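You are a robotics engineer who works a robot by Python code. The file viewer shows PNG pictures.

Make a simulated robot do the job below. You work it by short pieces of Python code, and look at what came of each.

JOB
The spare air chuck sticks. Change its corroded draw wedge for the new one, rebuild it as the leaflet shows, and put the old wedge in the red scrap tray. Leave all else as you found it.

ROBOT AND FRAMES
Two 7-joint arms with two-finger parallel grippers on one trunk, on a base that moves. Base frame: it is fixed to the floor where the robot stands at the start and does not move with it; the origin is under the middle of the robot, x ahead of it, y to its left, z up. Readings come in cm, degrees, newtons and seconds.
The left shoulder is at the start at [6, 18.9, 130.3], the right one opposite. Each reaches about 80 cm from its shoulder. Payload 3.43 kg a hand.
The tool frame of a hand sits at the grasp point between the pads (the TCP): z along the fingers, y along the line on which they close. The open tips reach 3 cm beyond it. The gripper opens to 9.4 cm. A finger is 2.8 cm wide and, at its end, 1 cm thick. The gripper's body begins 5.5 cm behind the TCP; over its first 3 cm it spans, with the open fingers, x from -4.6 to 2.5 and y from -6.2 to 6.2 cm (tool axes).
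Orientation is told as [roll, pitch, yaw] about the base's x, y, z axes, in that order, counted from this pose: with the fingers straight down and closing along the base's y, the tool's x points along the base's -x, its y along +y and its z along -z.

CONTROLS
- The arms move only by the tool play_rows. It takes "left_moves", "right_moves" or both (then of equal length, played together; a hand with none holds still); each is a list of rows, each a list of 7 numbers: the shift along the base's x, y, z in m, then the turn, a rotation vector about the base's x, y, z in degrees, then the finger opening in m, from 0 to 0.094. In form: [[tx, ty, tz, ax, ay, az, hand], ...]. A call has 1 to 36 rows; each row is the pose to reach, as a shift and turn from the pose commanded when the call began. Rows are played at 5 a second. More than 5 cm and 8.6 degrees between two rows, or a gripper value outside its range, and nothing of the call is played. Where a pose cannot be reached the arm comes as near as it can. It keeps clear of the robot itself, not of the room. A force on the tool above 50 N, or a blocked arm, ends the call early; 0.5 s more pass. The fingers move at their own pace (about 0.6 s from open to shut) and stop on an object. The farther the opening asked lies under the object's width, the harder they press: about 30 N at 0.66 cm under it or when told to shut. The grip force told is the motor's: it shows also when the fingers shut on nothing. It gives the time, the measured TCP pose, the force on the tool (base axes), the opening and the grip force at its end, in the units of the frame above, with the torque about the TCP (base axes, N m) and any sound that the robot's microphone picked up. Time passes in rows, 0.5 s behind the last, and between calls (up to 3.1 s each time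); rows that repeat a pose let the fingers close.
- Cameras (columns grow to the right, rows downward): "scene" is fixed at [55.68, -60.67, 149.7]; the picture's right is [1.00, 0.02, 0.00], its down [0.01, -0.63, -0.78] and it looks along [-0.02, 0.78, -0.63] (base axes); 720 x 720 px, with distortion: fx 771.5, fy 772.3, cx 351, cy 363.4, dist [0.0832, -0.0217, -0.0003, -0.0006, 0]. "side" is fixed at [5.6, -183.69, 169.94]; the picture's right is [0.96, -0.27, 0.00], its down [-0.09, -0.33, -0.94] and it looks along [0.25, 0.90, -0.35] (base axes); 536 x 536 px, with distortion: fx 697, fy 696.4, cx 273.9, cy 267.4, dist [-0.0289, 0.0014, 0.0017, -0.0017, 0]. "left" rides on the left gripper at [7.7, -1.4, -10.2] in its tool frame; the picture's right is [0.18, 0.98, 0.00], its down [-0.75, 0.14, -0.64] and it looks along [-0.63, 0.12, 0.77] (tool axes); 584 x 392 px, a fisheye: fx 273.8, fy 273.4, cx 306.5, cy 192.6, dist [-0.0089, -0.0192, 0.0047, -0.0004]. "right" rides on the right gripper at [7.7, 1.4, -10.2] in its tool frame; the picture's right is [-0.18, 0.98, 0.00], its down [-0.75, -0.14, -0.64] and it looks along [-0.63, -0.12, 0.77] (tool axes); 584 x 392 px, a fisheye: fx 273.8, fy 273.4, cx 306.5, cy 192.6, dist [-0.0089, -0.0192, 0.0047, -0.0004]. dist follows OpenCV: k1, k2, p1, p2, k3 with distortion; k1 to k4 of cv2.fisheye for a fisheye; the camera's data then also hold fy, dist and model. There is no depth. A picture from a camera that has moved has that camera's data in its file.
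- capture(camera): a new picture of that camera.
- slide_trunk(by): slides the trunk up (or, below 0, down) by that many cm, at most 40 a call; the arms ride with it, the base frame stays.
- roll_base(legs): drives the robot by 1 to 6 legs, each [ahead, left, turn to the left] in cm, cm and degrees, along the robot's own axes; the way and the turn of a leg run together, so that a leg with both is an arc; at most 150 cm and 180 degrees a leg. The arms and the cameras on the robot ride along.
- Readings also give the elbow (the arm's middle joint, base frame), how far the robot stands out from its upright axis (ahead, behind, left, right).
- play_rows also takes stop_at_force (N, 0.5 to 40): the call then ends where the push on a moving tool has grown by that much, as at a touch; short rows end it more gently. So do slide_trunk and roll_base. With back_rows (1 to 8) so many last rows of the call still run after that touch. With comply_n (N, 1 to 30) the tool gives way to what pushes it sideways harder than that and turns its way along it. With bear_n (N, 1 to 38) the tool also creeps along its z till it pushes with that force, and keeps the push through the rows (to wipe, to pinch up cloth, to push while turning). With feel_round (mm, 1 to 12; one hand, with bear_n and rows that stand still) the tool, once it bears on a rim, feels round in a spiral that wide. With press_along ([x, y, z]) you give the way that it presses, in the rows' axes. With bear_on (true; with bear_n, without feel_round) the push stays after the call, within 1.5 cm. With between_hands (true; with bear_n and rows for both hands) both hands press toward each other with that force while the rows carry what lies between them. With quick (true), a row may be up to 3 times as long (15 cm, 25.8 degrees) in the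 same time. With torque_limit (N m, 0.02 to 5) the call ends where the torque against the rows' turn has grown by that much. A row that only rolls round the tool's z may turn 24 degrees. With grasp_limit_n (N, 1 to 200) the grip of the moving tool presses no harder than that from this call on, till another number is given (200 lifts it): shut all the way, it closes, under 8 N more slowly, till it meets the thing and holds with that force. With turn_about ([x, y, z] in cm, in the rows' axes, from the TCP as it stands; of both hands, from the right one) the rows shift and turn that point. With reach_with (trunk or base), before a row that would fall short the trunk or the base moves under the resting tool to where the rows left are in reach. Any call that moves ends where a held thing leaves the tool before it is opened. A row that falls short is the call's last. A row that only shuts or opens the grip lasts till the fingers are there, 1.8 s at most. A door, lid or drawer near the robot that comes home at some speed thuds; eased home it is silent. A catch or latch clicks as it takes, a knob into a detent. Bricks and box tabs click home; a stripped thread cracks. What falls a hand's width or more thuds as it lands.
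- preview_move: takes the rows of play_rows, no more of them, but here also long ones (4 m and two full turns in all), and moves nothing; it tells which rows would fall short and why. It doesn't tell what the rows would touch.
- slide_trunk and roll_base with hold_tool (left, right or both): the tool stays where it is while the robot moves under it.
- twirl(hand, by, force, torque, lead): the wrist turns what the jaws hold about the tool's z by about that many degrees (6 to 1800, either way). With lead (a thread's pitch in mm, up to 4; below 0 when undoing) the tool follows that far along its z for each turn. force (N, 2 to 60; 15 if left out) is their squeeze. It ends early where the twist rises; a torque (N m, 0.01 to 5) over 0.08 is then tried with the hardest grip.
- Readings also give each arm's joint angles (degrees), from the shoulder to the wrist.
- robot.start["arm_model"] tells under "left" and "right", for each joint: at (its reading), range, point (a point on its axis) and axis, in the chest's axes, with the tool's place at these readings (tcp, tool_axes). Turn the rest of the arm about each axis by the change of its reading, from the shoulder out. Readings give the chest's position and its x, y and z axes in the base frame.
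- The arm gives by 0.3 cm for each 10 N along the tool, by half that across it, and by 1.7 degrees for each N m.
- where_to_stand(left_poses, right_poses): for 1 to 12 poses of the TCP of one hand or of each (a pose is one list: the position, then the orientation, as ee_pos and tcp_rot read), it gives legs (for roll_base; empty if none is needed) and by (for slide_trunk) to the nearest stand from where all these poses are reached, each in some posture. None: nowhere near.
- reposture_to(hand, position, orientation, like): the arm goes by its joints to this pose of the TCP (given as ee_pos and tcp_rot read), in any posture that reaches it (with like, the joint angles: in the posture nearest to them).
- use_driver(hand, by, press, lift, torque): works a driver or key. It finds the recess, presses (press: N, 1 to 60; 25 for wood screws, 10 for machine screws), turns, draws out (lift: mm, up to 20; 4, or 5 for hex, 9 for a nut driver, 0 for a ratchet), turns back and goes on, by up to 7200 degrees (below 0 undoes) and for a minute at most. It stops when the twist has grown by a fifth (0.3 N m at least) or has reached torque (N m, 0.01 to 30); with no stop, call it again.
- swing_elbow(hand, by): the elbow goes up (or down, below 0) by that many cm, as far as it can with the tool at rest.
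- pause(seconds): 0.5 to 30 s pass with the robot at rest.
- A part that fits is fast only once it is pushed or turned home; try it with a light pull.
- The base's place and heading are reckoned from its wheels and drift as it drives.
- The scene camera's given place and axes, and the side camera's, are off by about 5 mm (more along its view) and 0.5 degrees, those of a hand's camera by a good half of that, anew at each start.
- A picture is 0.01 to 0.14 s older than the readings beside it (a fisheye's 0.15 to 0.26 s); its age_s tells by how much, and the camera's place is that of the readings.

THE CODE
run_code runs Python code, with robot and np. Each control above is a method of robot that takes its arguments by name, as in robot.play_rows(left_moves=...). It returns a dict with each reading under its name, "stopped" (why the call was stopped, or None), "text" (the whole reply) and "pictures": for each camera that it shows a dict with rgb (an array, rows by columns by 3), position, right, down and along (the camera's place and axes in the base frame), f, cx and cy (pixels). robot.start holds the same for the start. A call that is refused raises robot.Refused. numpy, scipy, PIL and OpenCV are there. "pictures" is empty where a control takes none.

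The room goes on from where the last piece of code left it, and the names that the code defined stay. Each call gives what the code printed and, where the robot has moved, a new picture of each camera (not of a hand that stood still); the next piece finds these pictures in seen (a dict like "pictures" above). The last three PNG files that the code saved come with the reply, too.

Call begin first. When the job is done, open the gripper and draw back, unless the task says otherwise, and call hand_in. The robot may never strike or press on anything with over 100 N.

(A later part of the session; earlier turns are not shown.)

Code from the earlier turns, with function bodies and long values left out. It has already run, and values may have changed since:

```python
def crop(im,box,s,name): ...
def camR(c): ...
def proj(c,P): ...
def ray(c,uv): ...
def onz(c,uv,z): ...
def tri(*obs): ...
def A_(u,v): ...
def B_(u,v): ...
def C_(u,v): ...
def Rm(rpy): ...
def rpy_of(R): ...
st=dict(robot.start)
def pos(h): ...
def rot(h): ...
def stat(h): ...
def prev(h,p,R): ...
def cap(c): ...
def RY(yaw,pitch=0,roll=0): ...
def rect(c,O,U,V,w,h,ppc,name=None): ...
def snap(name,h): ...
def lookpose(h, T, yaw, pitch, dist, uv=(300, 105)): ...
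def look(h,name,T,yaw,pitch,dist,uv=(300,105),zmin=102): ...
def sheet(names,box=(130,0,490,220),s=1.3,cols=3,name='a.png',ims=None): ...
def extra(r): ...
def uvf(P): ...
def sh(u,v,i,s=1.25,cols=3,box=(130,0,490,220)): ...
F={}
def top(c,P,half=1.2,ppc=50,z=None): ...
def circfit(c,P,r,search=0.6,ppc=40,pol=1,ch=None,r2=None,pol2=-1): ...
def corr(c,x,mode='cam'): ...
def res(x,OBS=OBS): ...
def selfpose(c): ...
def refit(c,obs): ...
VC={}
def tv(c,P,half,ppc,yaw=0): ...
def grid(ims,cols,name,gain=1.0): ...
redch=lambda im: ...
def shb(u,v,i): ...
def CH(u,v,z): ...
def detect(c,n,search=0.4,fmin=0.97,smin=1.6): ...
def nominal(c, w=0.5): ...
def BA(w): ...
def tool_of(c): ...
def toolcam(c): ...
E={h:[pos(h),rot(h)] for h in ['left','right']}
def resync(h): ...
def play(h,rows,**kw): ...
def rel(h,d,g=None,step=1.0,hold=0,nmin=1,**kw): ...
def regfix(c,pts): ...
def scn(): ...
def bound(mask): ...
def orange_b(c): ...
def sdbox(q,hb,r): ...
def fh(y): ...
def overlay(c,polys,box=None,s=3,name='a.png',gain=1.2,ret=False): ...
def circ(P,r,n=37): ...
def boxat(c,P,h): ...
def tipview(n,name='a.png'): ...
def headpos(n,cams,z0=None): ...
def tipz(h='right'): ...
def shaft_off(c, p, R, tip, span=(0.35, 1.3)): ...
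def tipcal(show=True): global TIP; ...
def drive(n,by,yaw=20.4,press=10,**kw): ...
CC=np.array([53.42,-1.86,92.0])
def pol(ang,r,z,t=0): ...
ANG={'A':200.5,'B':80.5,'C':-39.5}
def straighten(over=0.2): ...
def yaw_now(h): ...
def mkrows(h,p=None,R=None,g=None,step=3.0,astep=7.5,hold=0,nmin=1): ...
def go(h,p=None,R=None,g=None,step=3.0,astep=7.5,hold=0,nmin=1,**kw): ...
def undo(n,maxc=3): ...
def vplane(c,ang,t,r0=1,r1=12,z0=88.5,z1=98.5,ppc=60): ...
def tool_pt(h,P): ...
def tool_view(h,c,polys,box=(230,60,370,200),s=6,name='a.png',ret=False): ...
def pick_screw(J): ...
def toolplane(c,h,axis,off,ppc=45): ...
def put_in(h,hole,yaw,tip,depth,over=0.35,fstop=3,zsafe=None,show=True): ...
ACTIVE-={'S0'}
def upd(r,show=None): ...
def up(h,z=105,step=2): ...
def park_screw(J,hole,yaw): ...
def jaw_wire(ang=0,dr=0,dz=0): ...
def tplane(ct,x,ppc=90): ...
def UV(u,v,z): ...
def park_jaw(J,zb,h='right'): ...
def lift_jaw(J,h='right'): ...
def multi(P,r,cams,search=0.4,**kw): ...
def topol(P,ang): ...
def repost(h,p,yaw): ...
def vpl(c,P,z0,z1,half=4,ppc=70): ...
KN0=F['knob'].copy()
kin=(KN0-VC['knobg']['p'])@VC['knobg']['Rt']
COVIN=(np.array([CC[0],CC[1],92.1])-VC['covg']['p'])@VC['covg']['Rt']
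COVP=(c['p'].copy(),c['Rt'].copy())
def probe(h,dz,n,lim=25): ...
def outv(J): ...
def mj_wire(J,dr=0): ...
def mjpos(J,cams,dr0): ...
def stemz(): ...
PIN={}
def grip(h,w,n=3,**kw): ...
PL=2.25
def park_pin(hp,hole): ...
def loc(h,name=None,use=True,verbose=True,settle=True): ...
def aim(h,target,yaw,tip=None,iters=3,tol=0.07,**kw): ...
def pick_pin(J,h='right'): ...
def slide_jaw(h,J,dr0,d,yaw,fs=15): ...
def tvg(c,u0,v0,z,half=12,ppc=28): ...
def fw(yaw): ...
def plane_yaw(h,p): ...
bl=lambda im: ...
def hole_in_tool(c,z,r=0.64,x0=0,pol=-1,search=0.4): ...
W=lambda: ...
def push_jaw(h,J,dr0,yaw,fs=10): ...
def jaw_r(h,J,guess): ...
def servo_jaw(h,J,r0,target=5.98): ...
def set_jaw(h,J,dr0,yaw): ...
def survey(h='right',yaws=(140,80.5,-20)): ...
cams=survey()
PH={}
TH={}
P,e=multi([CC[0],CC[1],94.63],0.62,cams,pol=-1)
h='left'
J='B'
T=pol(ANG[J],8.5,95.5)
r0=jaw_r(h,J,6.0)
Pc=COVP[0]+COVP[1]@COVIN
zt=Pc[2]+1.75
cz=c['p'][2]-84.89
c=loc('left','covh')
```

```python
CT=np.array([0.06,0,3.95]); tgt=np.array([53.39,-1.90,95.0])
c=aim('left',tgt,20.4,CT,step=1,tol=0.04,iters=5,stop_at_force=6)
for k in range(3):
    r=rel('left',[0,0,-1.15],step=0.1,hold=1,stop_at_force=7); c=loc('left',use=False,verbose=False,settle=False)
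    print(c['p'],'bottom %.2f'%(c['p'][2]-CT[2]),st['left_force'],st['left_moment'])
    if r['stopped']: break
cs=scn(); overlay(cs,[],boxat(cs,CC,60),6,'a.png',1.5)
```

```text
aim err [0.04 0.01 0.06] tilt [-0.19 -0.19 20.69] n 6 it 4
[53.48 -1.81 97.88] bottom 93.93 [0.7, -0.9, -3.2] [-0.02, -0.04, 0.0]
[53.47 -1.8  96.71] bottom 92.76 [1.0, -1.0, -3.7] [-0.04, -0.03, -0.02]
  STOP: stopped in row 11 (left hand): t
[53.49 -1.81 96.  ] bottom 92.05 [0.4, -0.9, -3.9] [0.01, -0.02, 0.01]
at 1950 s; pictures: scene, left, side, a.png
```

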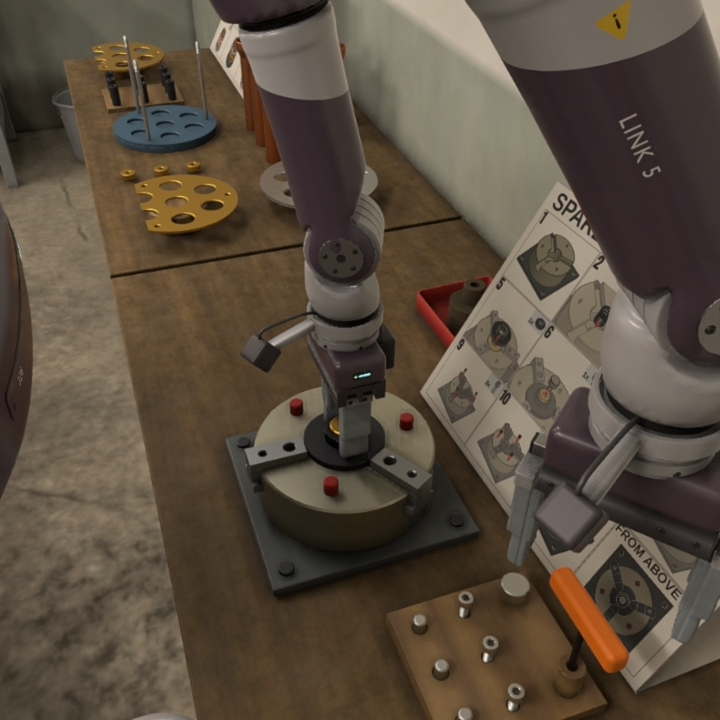

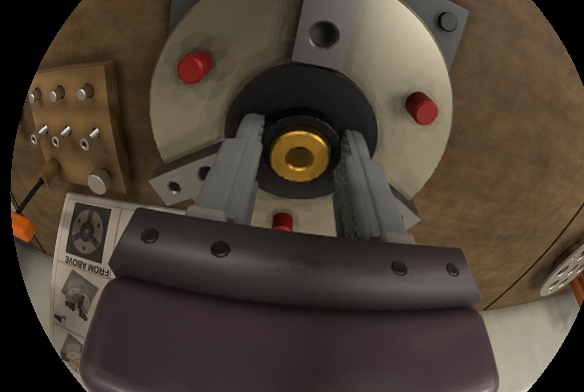

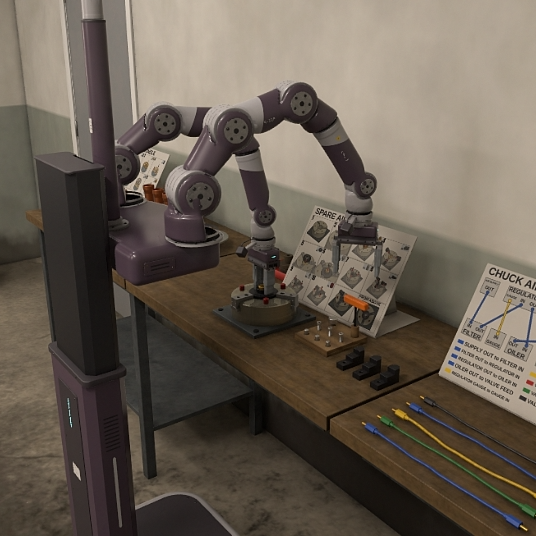

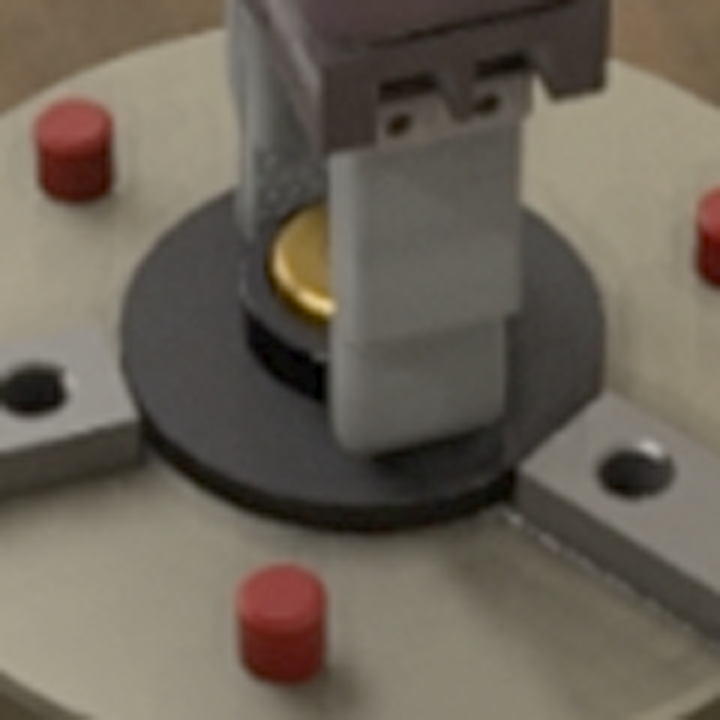

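```python
rel('left',[0,0,-0.3],step=0.15,hold=2); stat('left'); rel('left',[0,0,0.15]); grip('left',5.4); resync('left'); up('left',102,1.5); c=loc('left','cov2'); cs=scn()
P,e=multi([CC[0],CC[1],94.63],0.62,[c,cs],pol=-1); print('stem hole',P,e); STEM=P
grid([overlay(k,[circ([CC[0],CC[1],92.65],4.28),circ([CC[0],CC[1],93.85],2.1)],boxat(k,[CC[0],CC[1],93],65),5,None,1.6,True) for k in (VC['cov0'],c)],2,'b.png')
go('left',UV(50,3,110),[0,0,20.4])
# knob
Pk=F['kK'].copy(); T=np.array([Pk[0],Pk[1],Pk[2]+1.85])
go('right',[T[0],T[1],105],[0,0,85],g=4.0); c=aim('right',T+[0,0,2.0],85,step=2,stop_at_force=5)
r=go('right',T,step=0.5,stop_at_force=4); c=aim('right',T,85,iters=2); ACTIVE.discard('kK')
grip('right',0); stat('right'); c=loc('right'); kin2=(Pk-c['p'])@c['Rt']; print(kin2,hole_in_tool(c,kin2[2],1.25,pol=1))
rel('right',[0,0,1.5],step=0.25,stop_at_force=6); up('right',104,1.5); c=loc('right'); ACTIVE.add('K')
grid([tool_view('right',k,[circ([q[0],0,q[2]],1.25),circ([q[0],0,q[2]+3.03],0.6)],(245,90,365,200),5,None,True) for k,q in [(VC['knobl'],kin),(c,kin2)]],2,'a.png')
```

```text
left p [53.49 -1.82 96.12] r [0.0, -0.3, 20.6] F [0.8, 1.0, 3.6] M [0.12, 0.09, -0.04] w 4.15 gf 30.3 t 1951.3
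loc left [ 53.39  -1.89 101.65] [-0.01 -0.04 20.68] d(est) [-0.13 -0.05 -0.35] d(read) [-0.04 -0.02 -0.09] ['hS0', 'hS1', 'hS2', 'kK', 'pAB', 'pAC', 'pBC'] res 0.08
stem hole [53.37 -1.88 94.62] [0.1, 0.1]
  aim err [0.02 0.06 0.04] tilt [ 0.02 -0.09 85.14] n 3 it 1
  aim err [-0.02  0.06  0.03] tilt [-0.04 -0.12 85.14] n 3 it 0
right p [ 69.72 -16.53  90.7 ] r [0.0, -0.1, 85.1] F [0.5, -0.1, 0.9] M [0.02, -0.04, 0.01] w 2.48 gf 30.1 t 1970.7
loc right [ 69.67 -16.67  90.63] [ 0.04 -0.06 85.08] d(est) [0.09 0.01 0.  ] d(read) [-0.05 -0.14 -0.07] ['hS0', 'hS1'] res 0.03
[-0.04  0.12  1.82] (array([-0.03,  0.05,  1.82]), np.float64(0.8541666666666666))
loc right [ 69.72 -16.59 104.  ] [-0.01 -0.04 85.12] d(est) [ 0.05  0.07 -0.  ] d(read) [-0.07  0.06  0.09] ['hS0', 'hS1', 'pAC'] res 0.09
at 1975 s; pictures: scene, right, left, side, b.png, a.png
```

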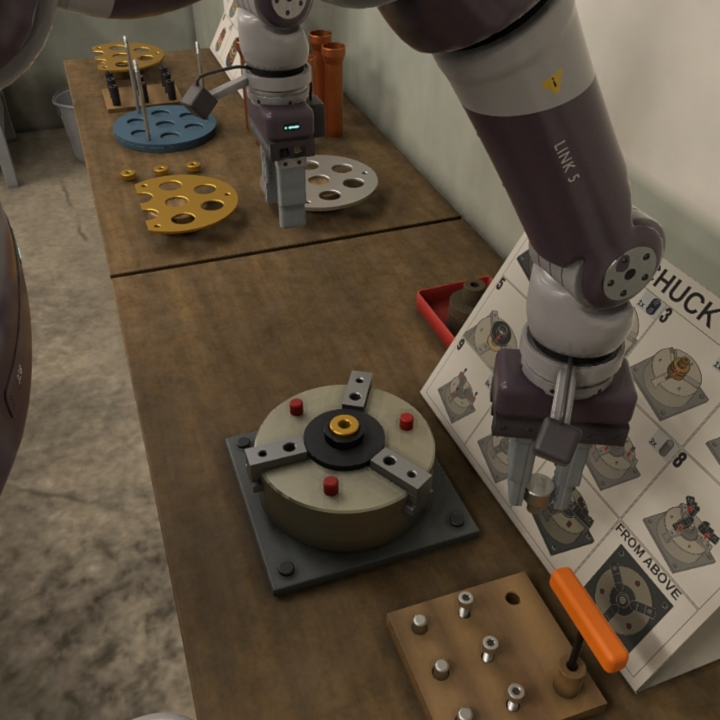

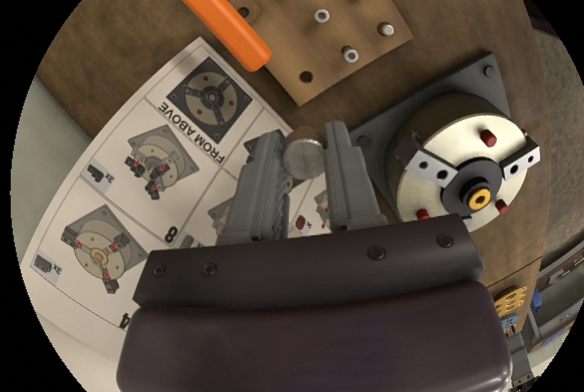

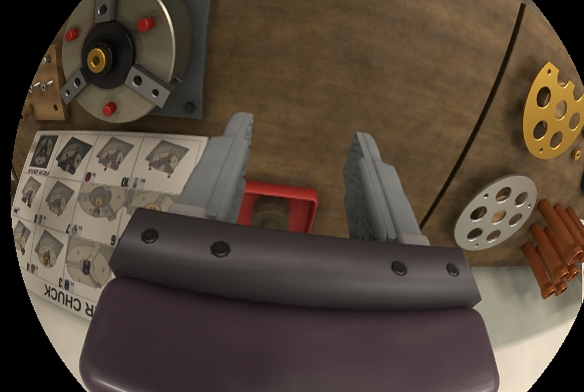

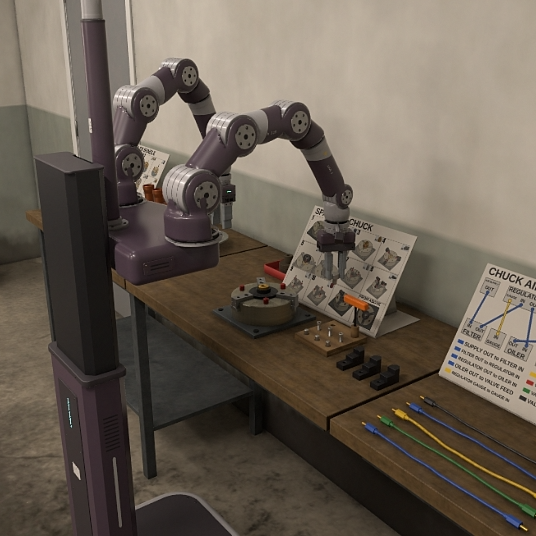

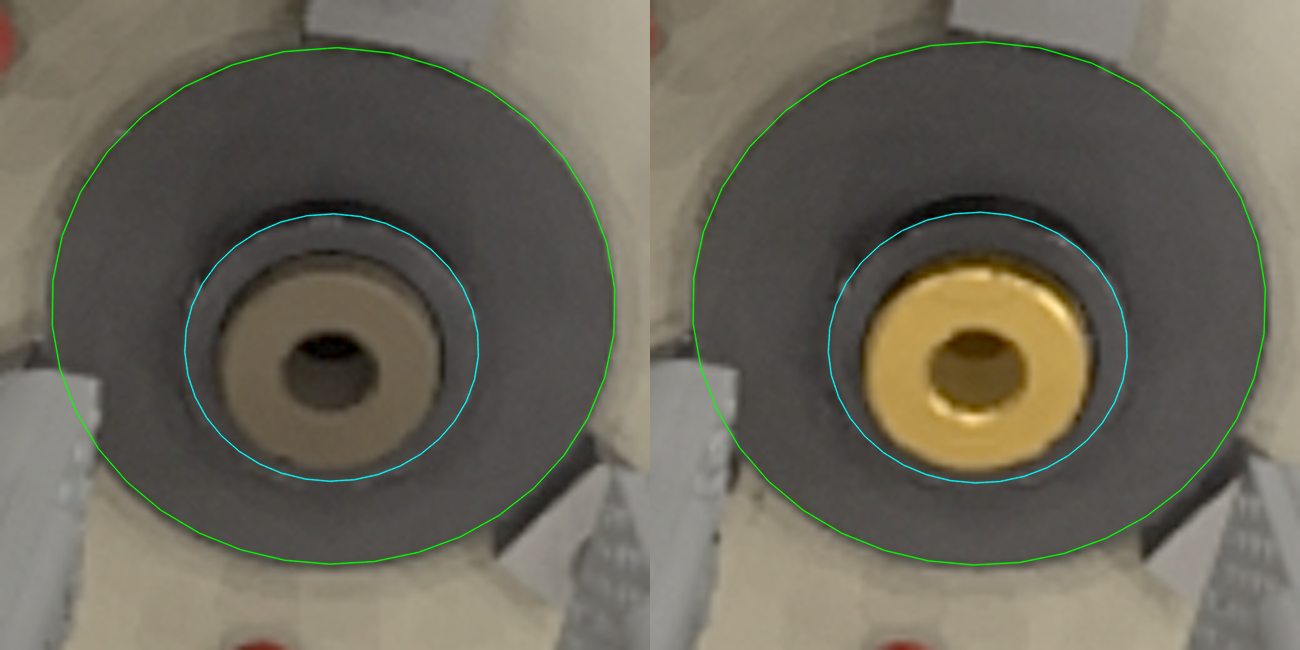

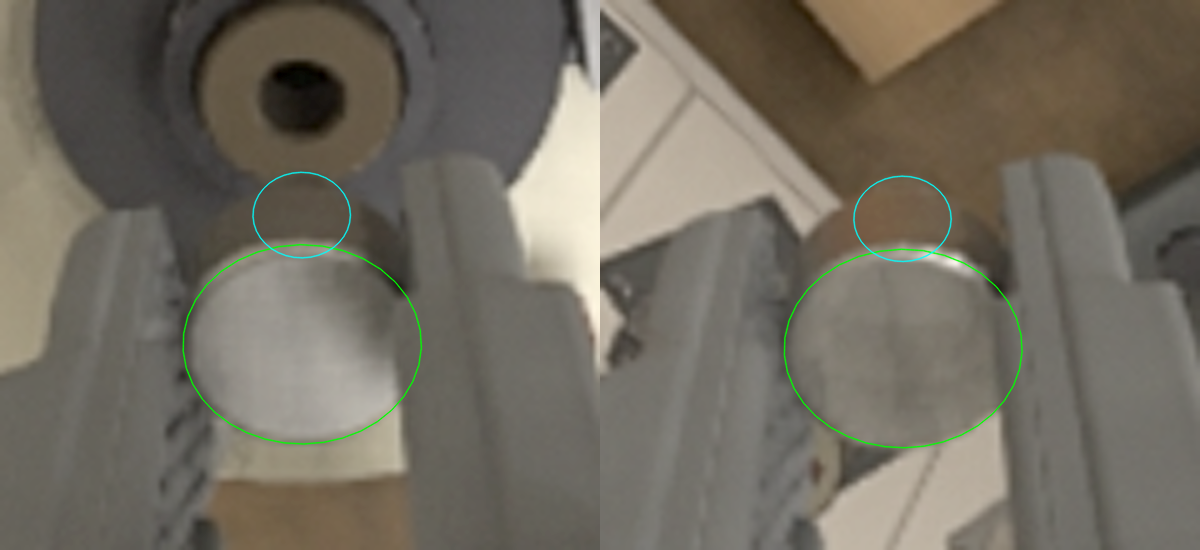

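```python
KT=np.array([kin2[0],0,kin2[2]+3.03])
d=put_in('right',[STEM[0],STEM[1],94.62],110.4,KT,2.1,fstop=6,zsafe=104)
print('knob top',E['right'][0][2]-kin2[2])
def press_home(h,f=5,maxd=0.6):
    for k in range(int(maxd/0.15)):
        rel(h,[0,0,-0.15],hold=2)
        if st[h+'_force'][2]>f: break
    c=loc(h,use=False,verbose=False); print('  pressed',st[h+'_mean force'],c['p']); rel(h,[0,0,0.15]); return c
if d>1.45:
    c=press_home('right'); print('knob top',c['p'][2]-kin2[2]); grip('right',4.0); resync('right'); up('right',103,1.5)
    cams=survey(yaws=(110,20))
    P,e=multi(KN0,1.27,cams); print('knob',P,'was',KN0,e)
    for J in 'ABC':
        P,e=multi(pol(ANG[J],6,93.24),0.65,cams,pol=-1); print(J,'pinhole',None if P is None else topol(P,ANG[J]),e); PH[J]=P
```

```text
aim err [-0.01  0.01  0.01] tilt [  0.34   0.08 110.28] n 2 it 0
  STOP: stopped in row 17 (right hand): 
  depth 1.58 [1.5, 2.7, -0.8] [0.07, -0.04, -0.01]
knob top 96.0716324300738
  pressed [-0.03, 0.78, 7.85] [53.37 -1.96 97.88]
knob top 96.06029551644289
knob [53.38 -1.92 96.06] was [53.43 -1.87 96.03] [0.2, 0.2]
A pinhole [ 5.99 -0.02 93.27] [0.2, 0.3, 0.2]
B pinhole [ 6.01  0.03 93.21] [0.0, 0.0]
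C pinhole [ 5.93  0.   93.25] [0.2, 0.1, 0.1]
at 1995 s; pictures: scene, right, side, a.png
```

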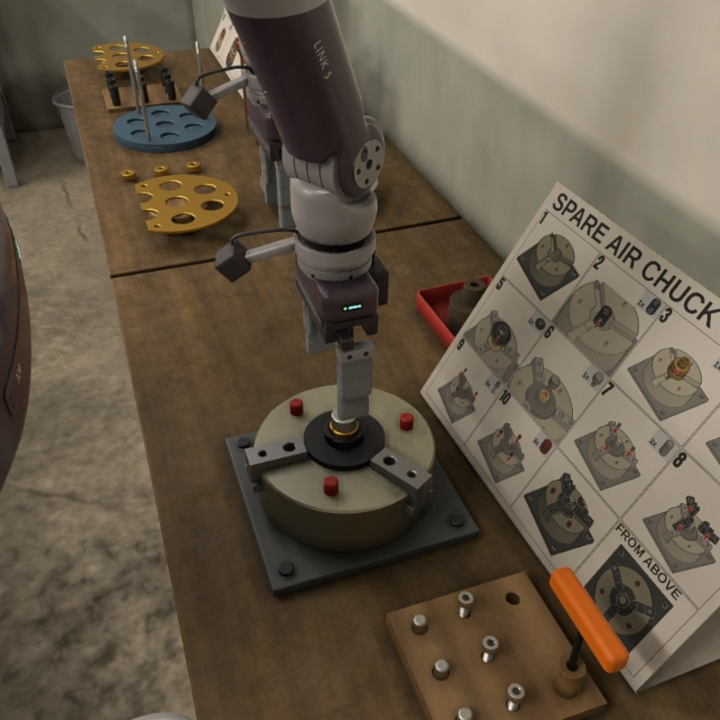

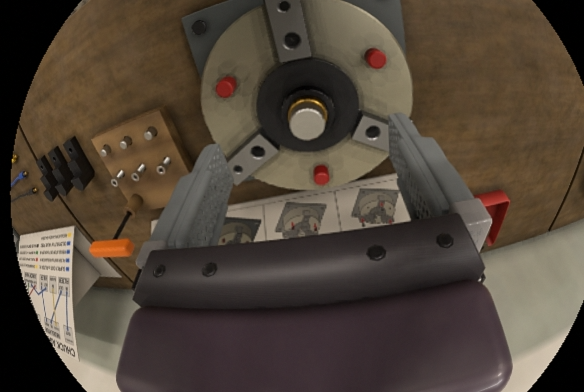

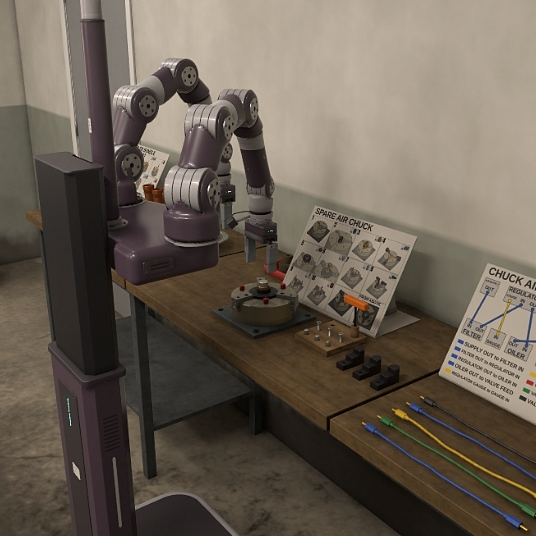

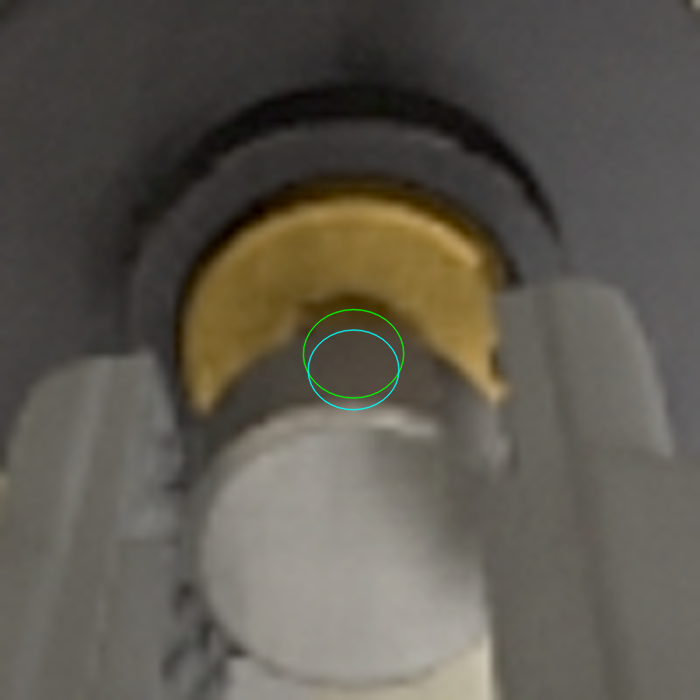

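```python
F['knob']=np.array([53.38,-1.92,96.06]); ACTIVE.add('knob')
cams=[]
for p_,yaw in [(UV(52,-42,102),20.4),(UV(50,-46,102),-50),(UV(50,-42,103),100)]:
    go('right',p_,[0,0,yaw],g=9.4); cams.append(loc('right',verbose=False))
cams.append(scn()); PB={}
for n in ['L0','L1','L2']:
    P,e=multi(F[n]+[0,0,1.35],0.52,cams,search=0.3); print(n,P,P-F[n],e); PB[n]=P
def take_pin(n):
    P=PB[n]; T=P+[0,0,2.27]; h='right'
    up(h,100); go(h,[T[0],T[1],101],[0,0,20.4],g=2.8); aim(h,T+[0,0,1.5],20.4,step=2); r=go(h,T,step=0.5,stop_at_force=4)
    if r['stopped']: stat(h); return
    aim(h,T,20.4,iters=2); grip(h,0); c=loc(h,verbose=False); print('w',st['right_grip_width'])
    hp=(P-c['p'])@c['Rt']; bt=(F[n]+[0,0,-0.9]-c['p'])@c['Rt']; print('pin top',hp,'hole bottom',bt)
    rel(h,[0,0,1.5],step=0.25,stop_at_force=6); up(h,102,1.5); c=loc(h,verbose=False); ACTIVE.add(n)
    tip=np.array([(hp[0]+bt[0])/2,0,hp[2]+PL])
    tool_view(h,c,[circ([hp[0],0,hp[2]],0.6),circ(tip,0.55)],(255,90,355,190),6,'b.png'); return tip
def fit_pin(J,n):
    tip=take_pin(n)
    if tip is None: return False
    hole=np.array([PH[J][0],PH[J][1],93.24])
    d=put_in('right',hole,ANG[J],tip,1.7,fstop=6,zsafe=102)
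    if d>1.1:
        c=press_home('right',4,0.45); print('pin top',c['p'][2]-tip[2]+PL); grip('right',2.8); resync('right'); up('right',102,1.5); return True
    return False
print(fit_pin('C','L0'))
```

```text
L0 [ 60.63 -19.97  87.85] [-0.07 -0.    1.25] [0.2, 0.1, 0.2, 0.1]
L1 [ 62.28 -24.23  87.88] [ 0.   -0.04  1.28] [0.3, 0.1, 0.2, 0.0]
L2 [ 63.84 -28.31  87.85] [-0.01  0.08  1.25] [0.2, 0.1, 0.1]
  aim err [-0.   -0.04  0.11] tilt [-0.11  0.29 20.86] n 2 it 1
  aim err [-0.03 -0.04  0.04] tilt [ 0.07 -0.23 20.37] n 1 it 1
w 1.06
pin top [0.09 0.01 2.29] hole bottom [ 0.03 -0.01  4.44]
  aim err [ 0.01 -0.   -0.04] tilt [  0.18  -0.33 -39.47] n 4 it 2
  STOP: stopped in row 14 (right hand): 
  depth 1.32 [-0.1, -0.3, 0.0] [-0.01, 0.0, 0.01]
  pressed [-1.58, -0.23, 4.95] [57.97 -5.59 96.45]
pin top 94.15951047935111
True
at 2037 s; pictures: scene, right, side, b.png, a.png
```

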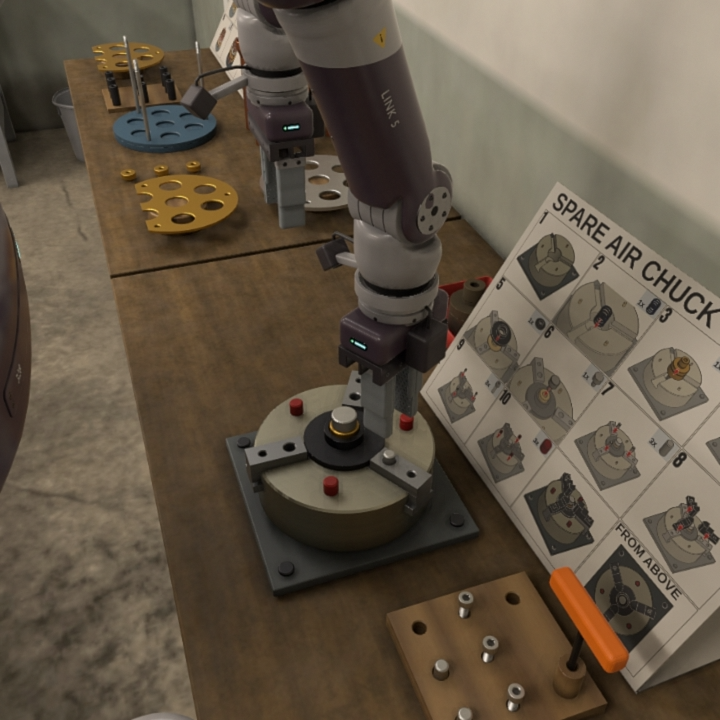

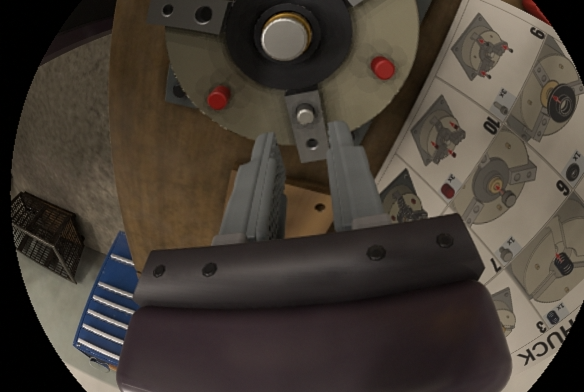

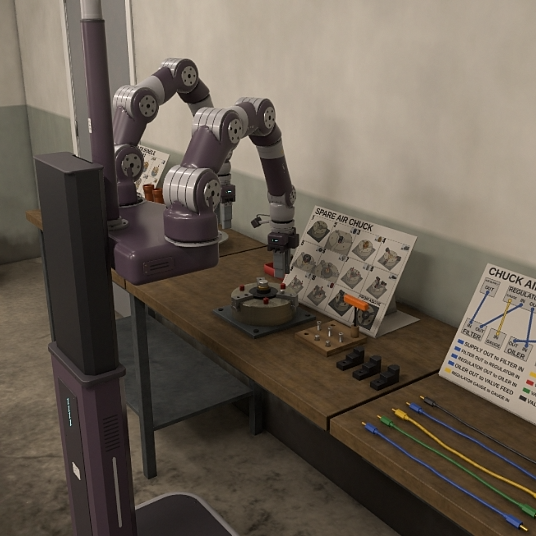

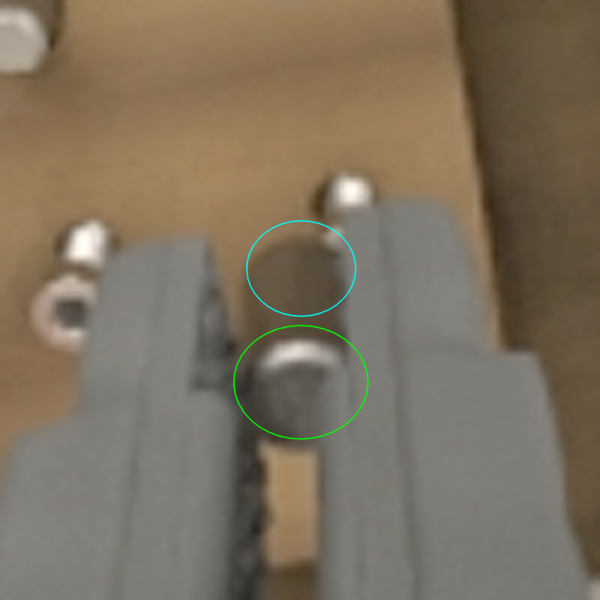

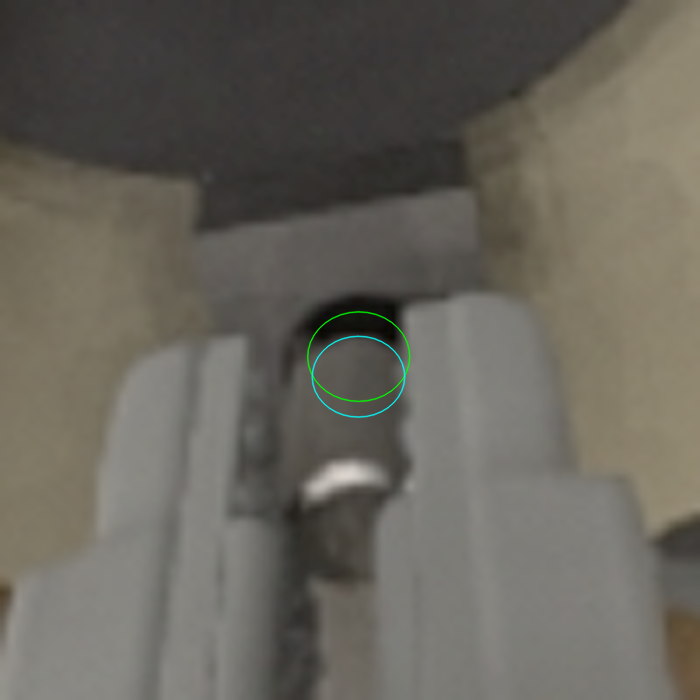

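```python
PL=2.18
ok=fit_pin('A','L1')
if ok:
    go('right',[57,-12,103],[0,0,60]); ok=fit_pin('B','L2')
print(ok)
if ok:
    cams=survey(yaws=(140,80.5,20.5,-40))
    for J in 'ABC':
        P,e=multi(pol(ANG[J],6,94.23),0.52,cams,search=0.3); print(J,'pin',None if P is None else topol(P,ANG[J]),e); PIN[J]=P
        P,e=multi(pol(ANG[J],8.8,93.24),0.4,cams,pol=-1); print(J,'hole',None if P is None else topol(P,ANG[J]),e); TH[J]=P
```

```text
aim err [-0.07 -0.07  0.15] tilt [-0.07 -0.02 20.  ] n 3 it 2
  aim err [ 0.02 -0.03  0.02] tilt [-0.12  0.06 20.52] n 2 it 0
w 1.08
pin top [-0.04 -0.01  2.28] hole bottom [-0.05  0.03  4.46]
  aim err [-0.01  0.04  0.02] tilt [   0.04    0.11 -159.5 ] n 5 it 1
  STOP: stopped in row 13 (right hand): 
  depth 1.16 [-0.3, 0.2, -1.1] [0.01, 0.01, 0.03]
  pressed [0.62, 0.9, 4.52] [47.86 -3.98 96.52]
pin top 94.23683149850677
  aim err [ 0.06 -0.03  0.  ] tilt [ 0.17 -0.02 20.64] n 4 it 1
  aim err [-0.01 -0.09  0.01] tilt [-0.25  0.22 20.1 ] n 4 it 1
w 1.08
pin top [ 0.03 -0.01  2.24] hole bottom [ 0.04 -0.08  4.4 ]
  aim err [0.09 0.03 0.13] tilt [ 0.19 -0.4  80.48] n 3 it 3
  STOP: stopped in row 5 (right hand): t
  depth 0.14 [1.8, 0.3, -0.1] [0.0, -0.02, -0.02]
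False
at 2098 s; pictures: scene, right, side, b.png, a.png
```

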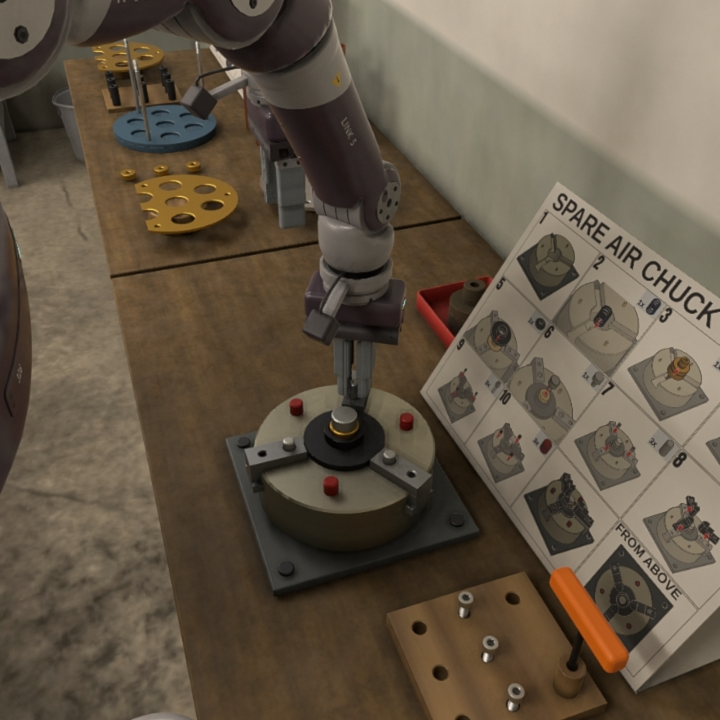

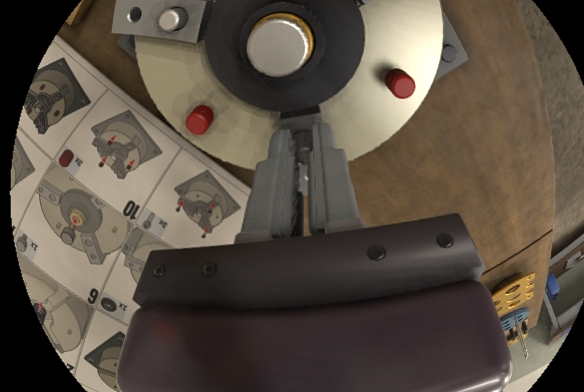

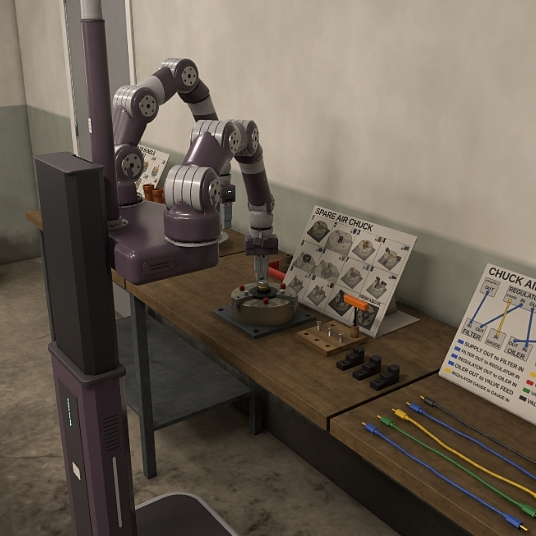

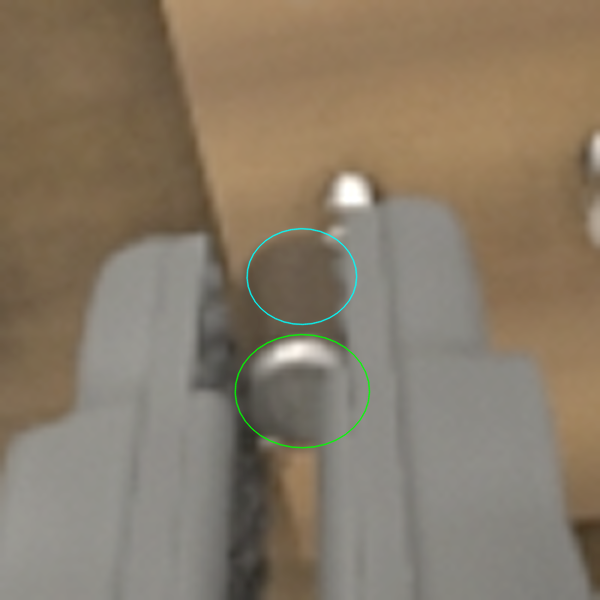

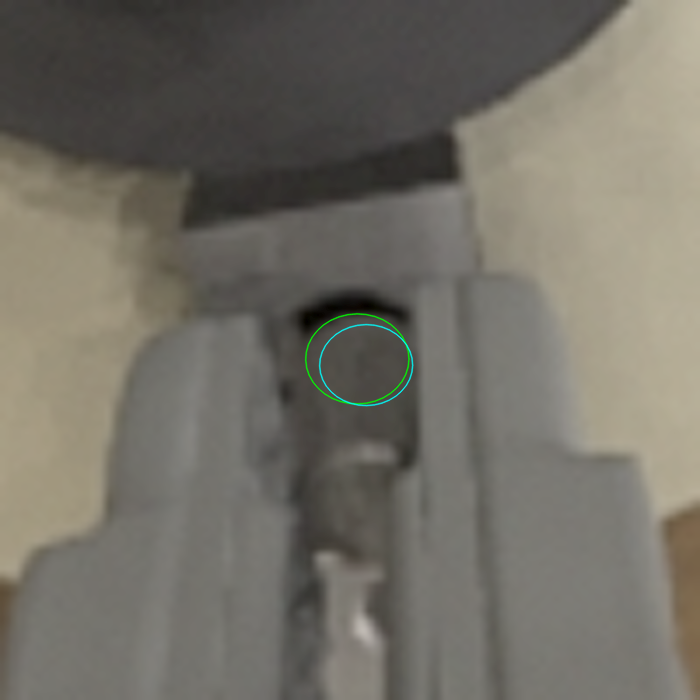

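```python
def aim(h,target,yaw,tip=None,iters=3,tol=0.07,**kw):
    tip=np.zeros(3) if tip is None else np.array(tip)
    R=RY(yaw); target=np.array(target,float)
    go(h,target-R@tip,[0,0,yaw],**kw)
    if iters>=4: iters=8
    for i in range(iters):
        c=loc(h,verbose=False); p,Rr=E[h]; e=target-(p+Rr@tip)
        if np.hypot(e[0],e[1])<tol or i==iters-1 or c['n']<1: break
        rel(h,np.array([e[0],e[1],0])*(0.9 if i==0 else 0.6))
    print('  aim err',e,'tilt',rpy_of(Rr),'n',c['n'],'it',i)
    return c
tip=np.array([0.03,0,2.24+PL]); hole=np.array([PH['B'][0],PH['B'][1],93.24])
rel('right',[0,0,0.5],step=0.25)
c=aim('right',hole+[0,0,0.3],80.5,tip,tol=0.04,iters=4)
r=rel('right',[0,0,-1.9],step=0.13,stop_at_force=6); c=loc('right'); d=93.24-(c['p']+c['Rt']@tip)[2]; print(d)
if d>1.05:
    c=press_home('right',4,0.45); print('pin top',c['p'][2]-tip[2]+PL); grip('right',2.8); resync('right'); up('right',102,1.5)
    cams=survey(yaws=(140,80.5,20.5,-40))
    for J in 'ABC':
        P,e=multi(pol(ANG[J],6,94.23),0.52,cams,search=0.3); print(J,'pin',None if P is None else topol(P,ANG[J]),e); PIN[J]=P
        P,e=multi(pol(ANG[J],8.8,93.24),0.4,cams,pol=-1); print(J,'hole',None if P is None else topol(P,ANG[J]),e); TH[J]=P
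```

```text
aim err [ 0.04 -0.01 -0.02] tilt [ 0.07  0.14 80.43] n 3 it 0
  STOP: stopped in row 6 (right hand): t
loc right [54.37  4.09 97.48] [ 0.02  0.13 80.35] d(est) [-0.08 -0.01  0.08] d(read) [-0.06 -0.02  0.09] ['knob', 'pAB'] res 0.02
0.18100281721952172
at 2103 s; pictures: scene, side
```

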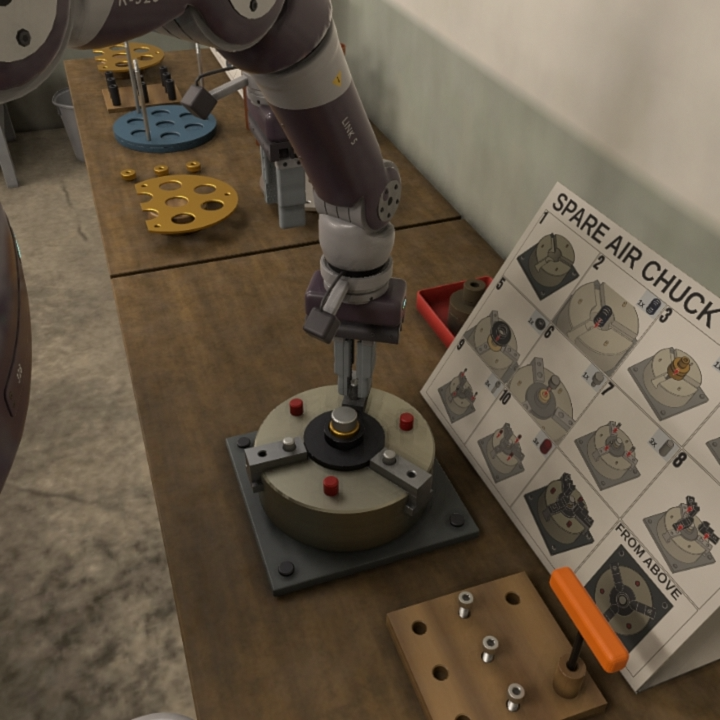

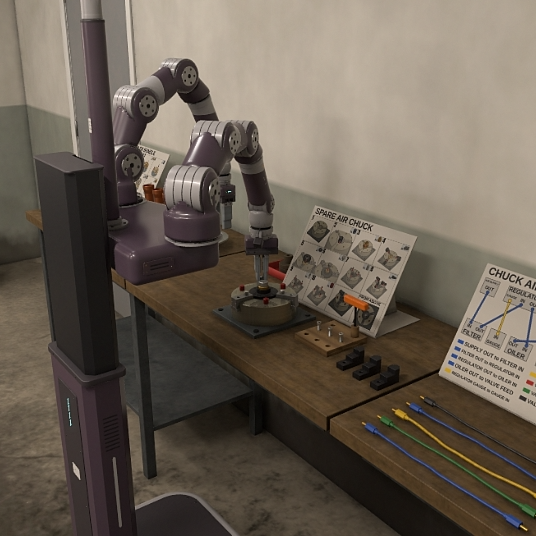

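```python
a1=overlay(c,[circ(hole,0.66)],boxat(c,hole,40),7,None,1.5,True); print((hole-c['p'])@c['Rt'])
r=play('right',[[0,0,0,0,0,0,0]]*3,bear_n=8,feel_round=1.5); stat('right'); c=loc('right')
a2=overlay(c,[circ(hole,0.66)],boxat(c,hole,40),7,None,1.5,True); grid([a1,a2],2,'a.png')
print((hole-c['p'])@c['Rt'],'pin top',c['p'][2]-2.24)
```

```text
[ 0.01 -0.02  4.24]
  > the right tool went since the first touch: [-0.03, 0.02, -0.01]
  (resync [-0.05 -0.02  1.14] 0.7 )
right p [54.42  4.11 96.34] r [-0.4, -0.1, 80.9] F [5.9, 0.8, 6.9] M [-0.1, -0.16, 0.0] w 1.07 gf 29.7 t 2120.3
loc right [54.34  4.11 96.45] [-0.13 -0.18 80.88] d(est) [-0.08  0.    0.11] d(read) [-0.1   0.    0.12] ['knob', 'pAB', 'pBC'] res 0.16
[ 0.05 -0.04  3.21] pin top 94.20603528289705
at 2121 s; pictures: scene, right, side, a.png
```

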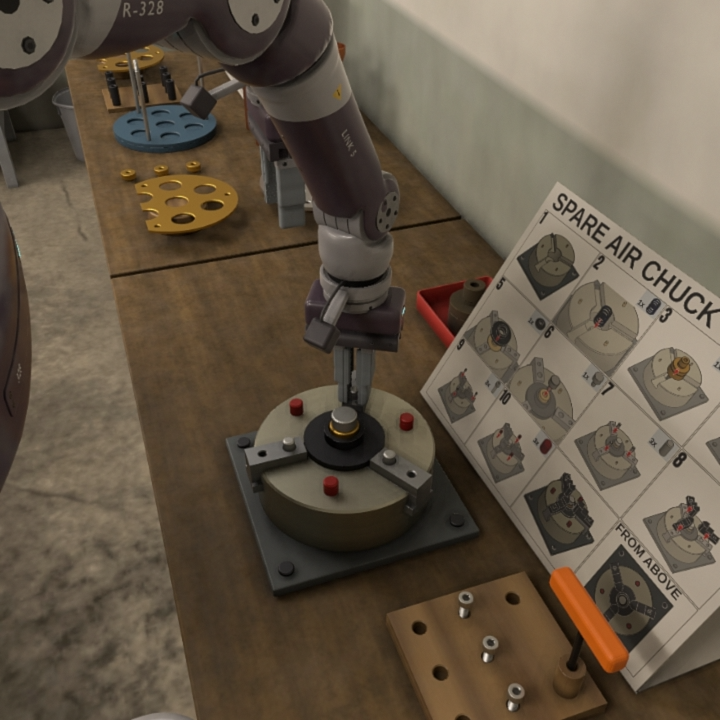

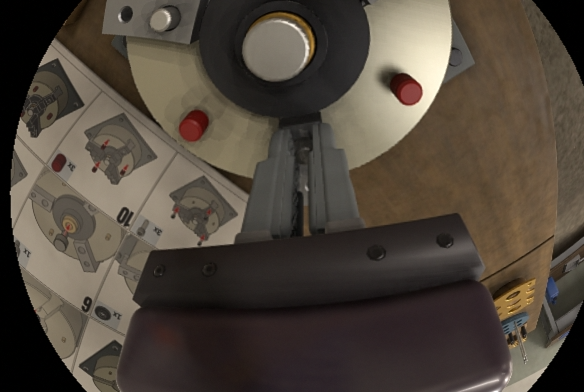

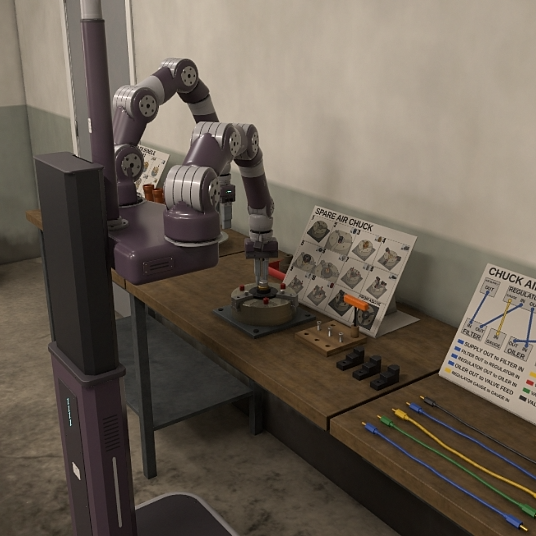

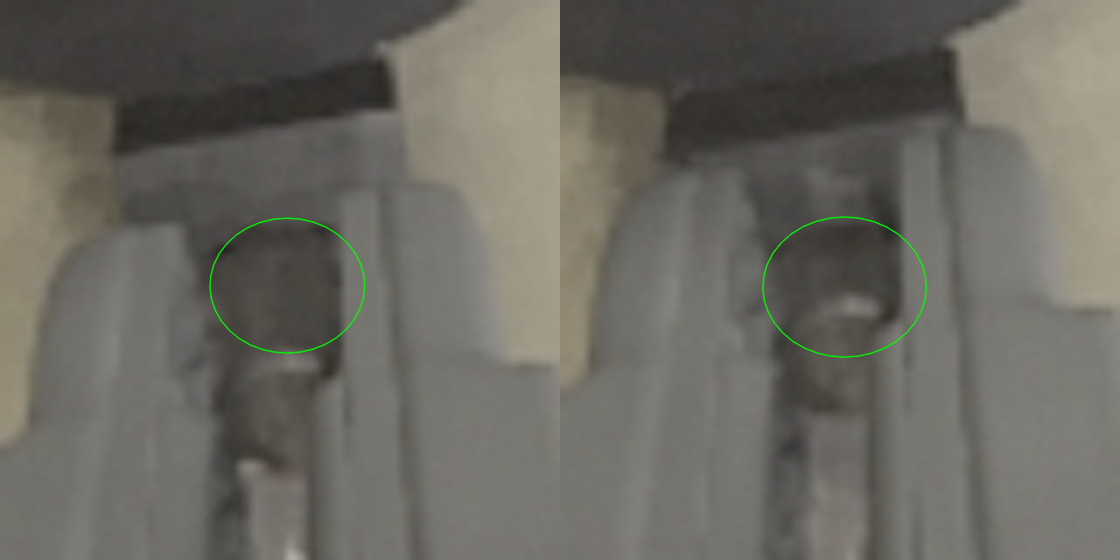

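```python
rel('right',[0.06,0,0.2]); grip('right',2.8); resync('right'); up('right',102,1.5)
cams=survey(yaws=(140,80.5,20.5,-40))
for J in 'ABC':
    P,e=multi(pol(ANG[J],6,94.23),0.52,cams,search=0.3); print(J,'pin',None if P is None else topol(P,ANG[J]),e); PIN[J]=P
    P,e=multi(pol(ANG[J],8.8,93.24),0.4,cams,pol=-1); print(J,'hole',None if P is None else topol(P,ANG[J]),e); TH[J]=P
grid([tv(c,[53.42,-1.86,93.3],11,32,20.5) for c in [cams[1],cams[3]]],2,'a.png',1.4)
```

```text
A pin [ 6.04  0.03 94.23] [0.2, 0.3, 0.6, 0.3]
A hole [ 8.82  0.04 93.28] [0.6, 0.6, 0.2]
B pin [ 6.05  0.09 94.22] [0.2, 0.1, 0.1, 0.4, 0.3]
B hole [ 8.87  0.06 93.23] [0.2, 0.2, 0.4, 0.0]
C pin [ 5.9  -0.02 94.23] [0.3, 0.2, 0.2, 0.2, 0.2]
C hole [ 8.74  0.02 93.2 ] [0.2, 0.2, 0.4, 0.1]
at 2135 s; pictures: scene, right, side, a.png
```

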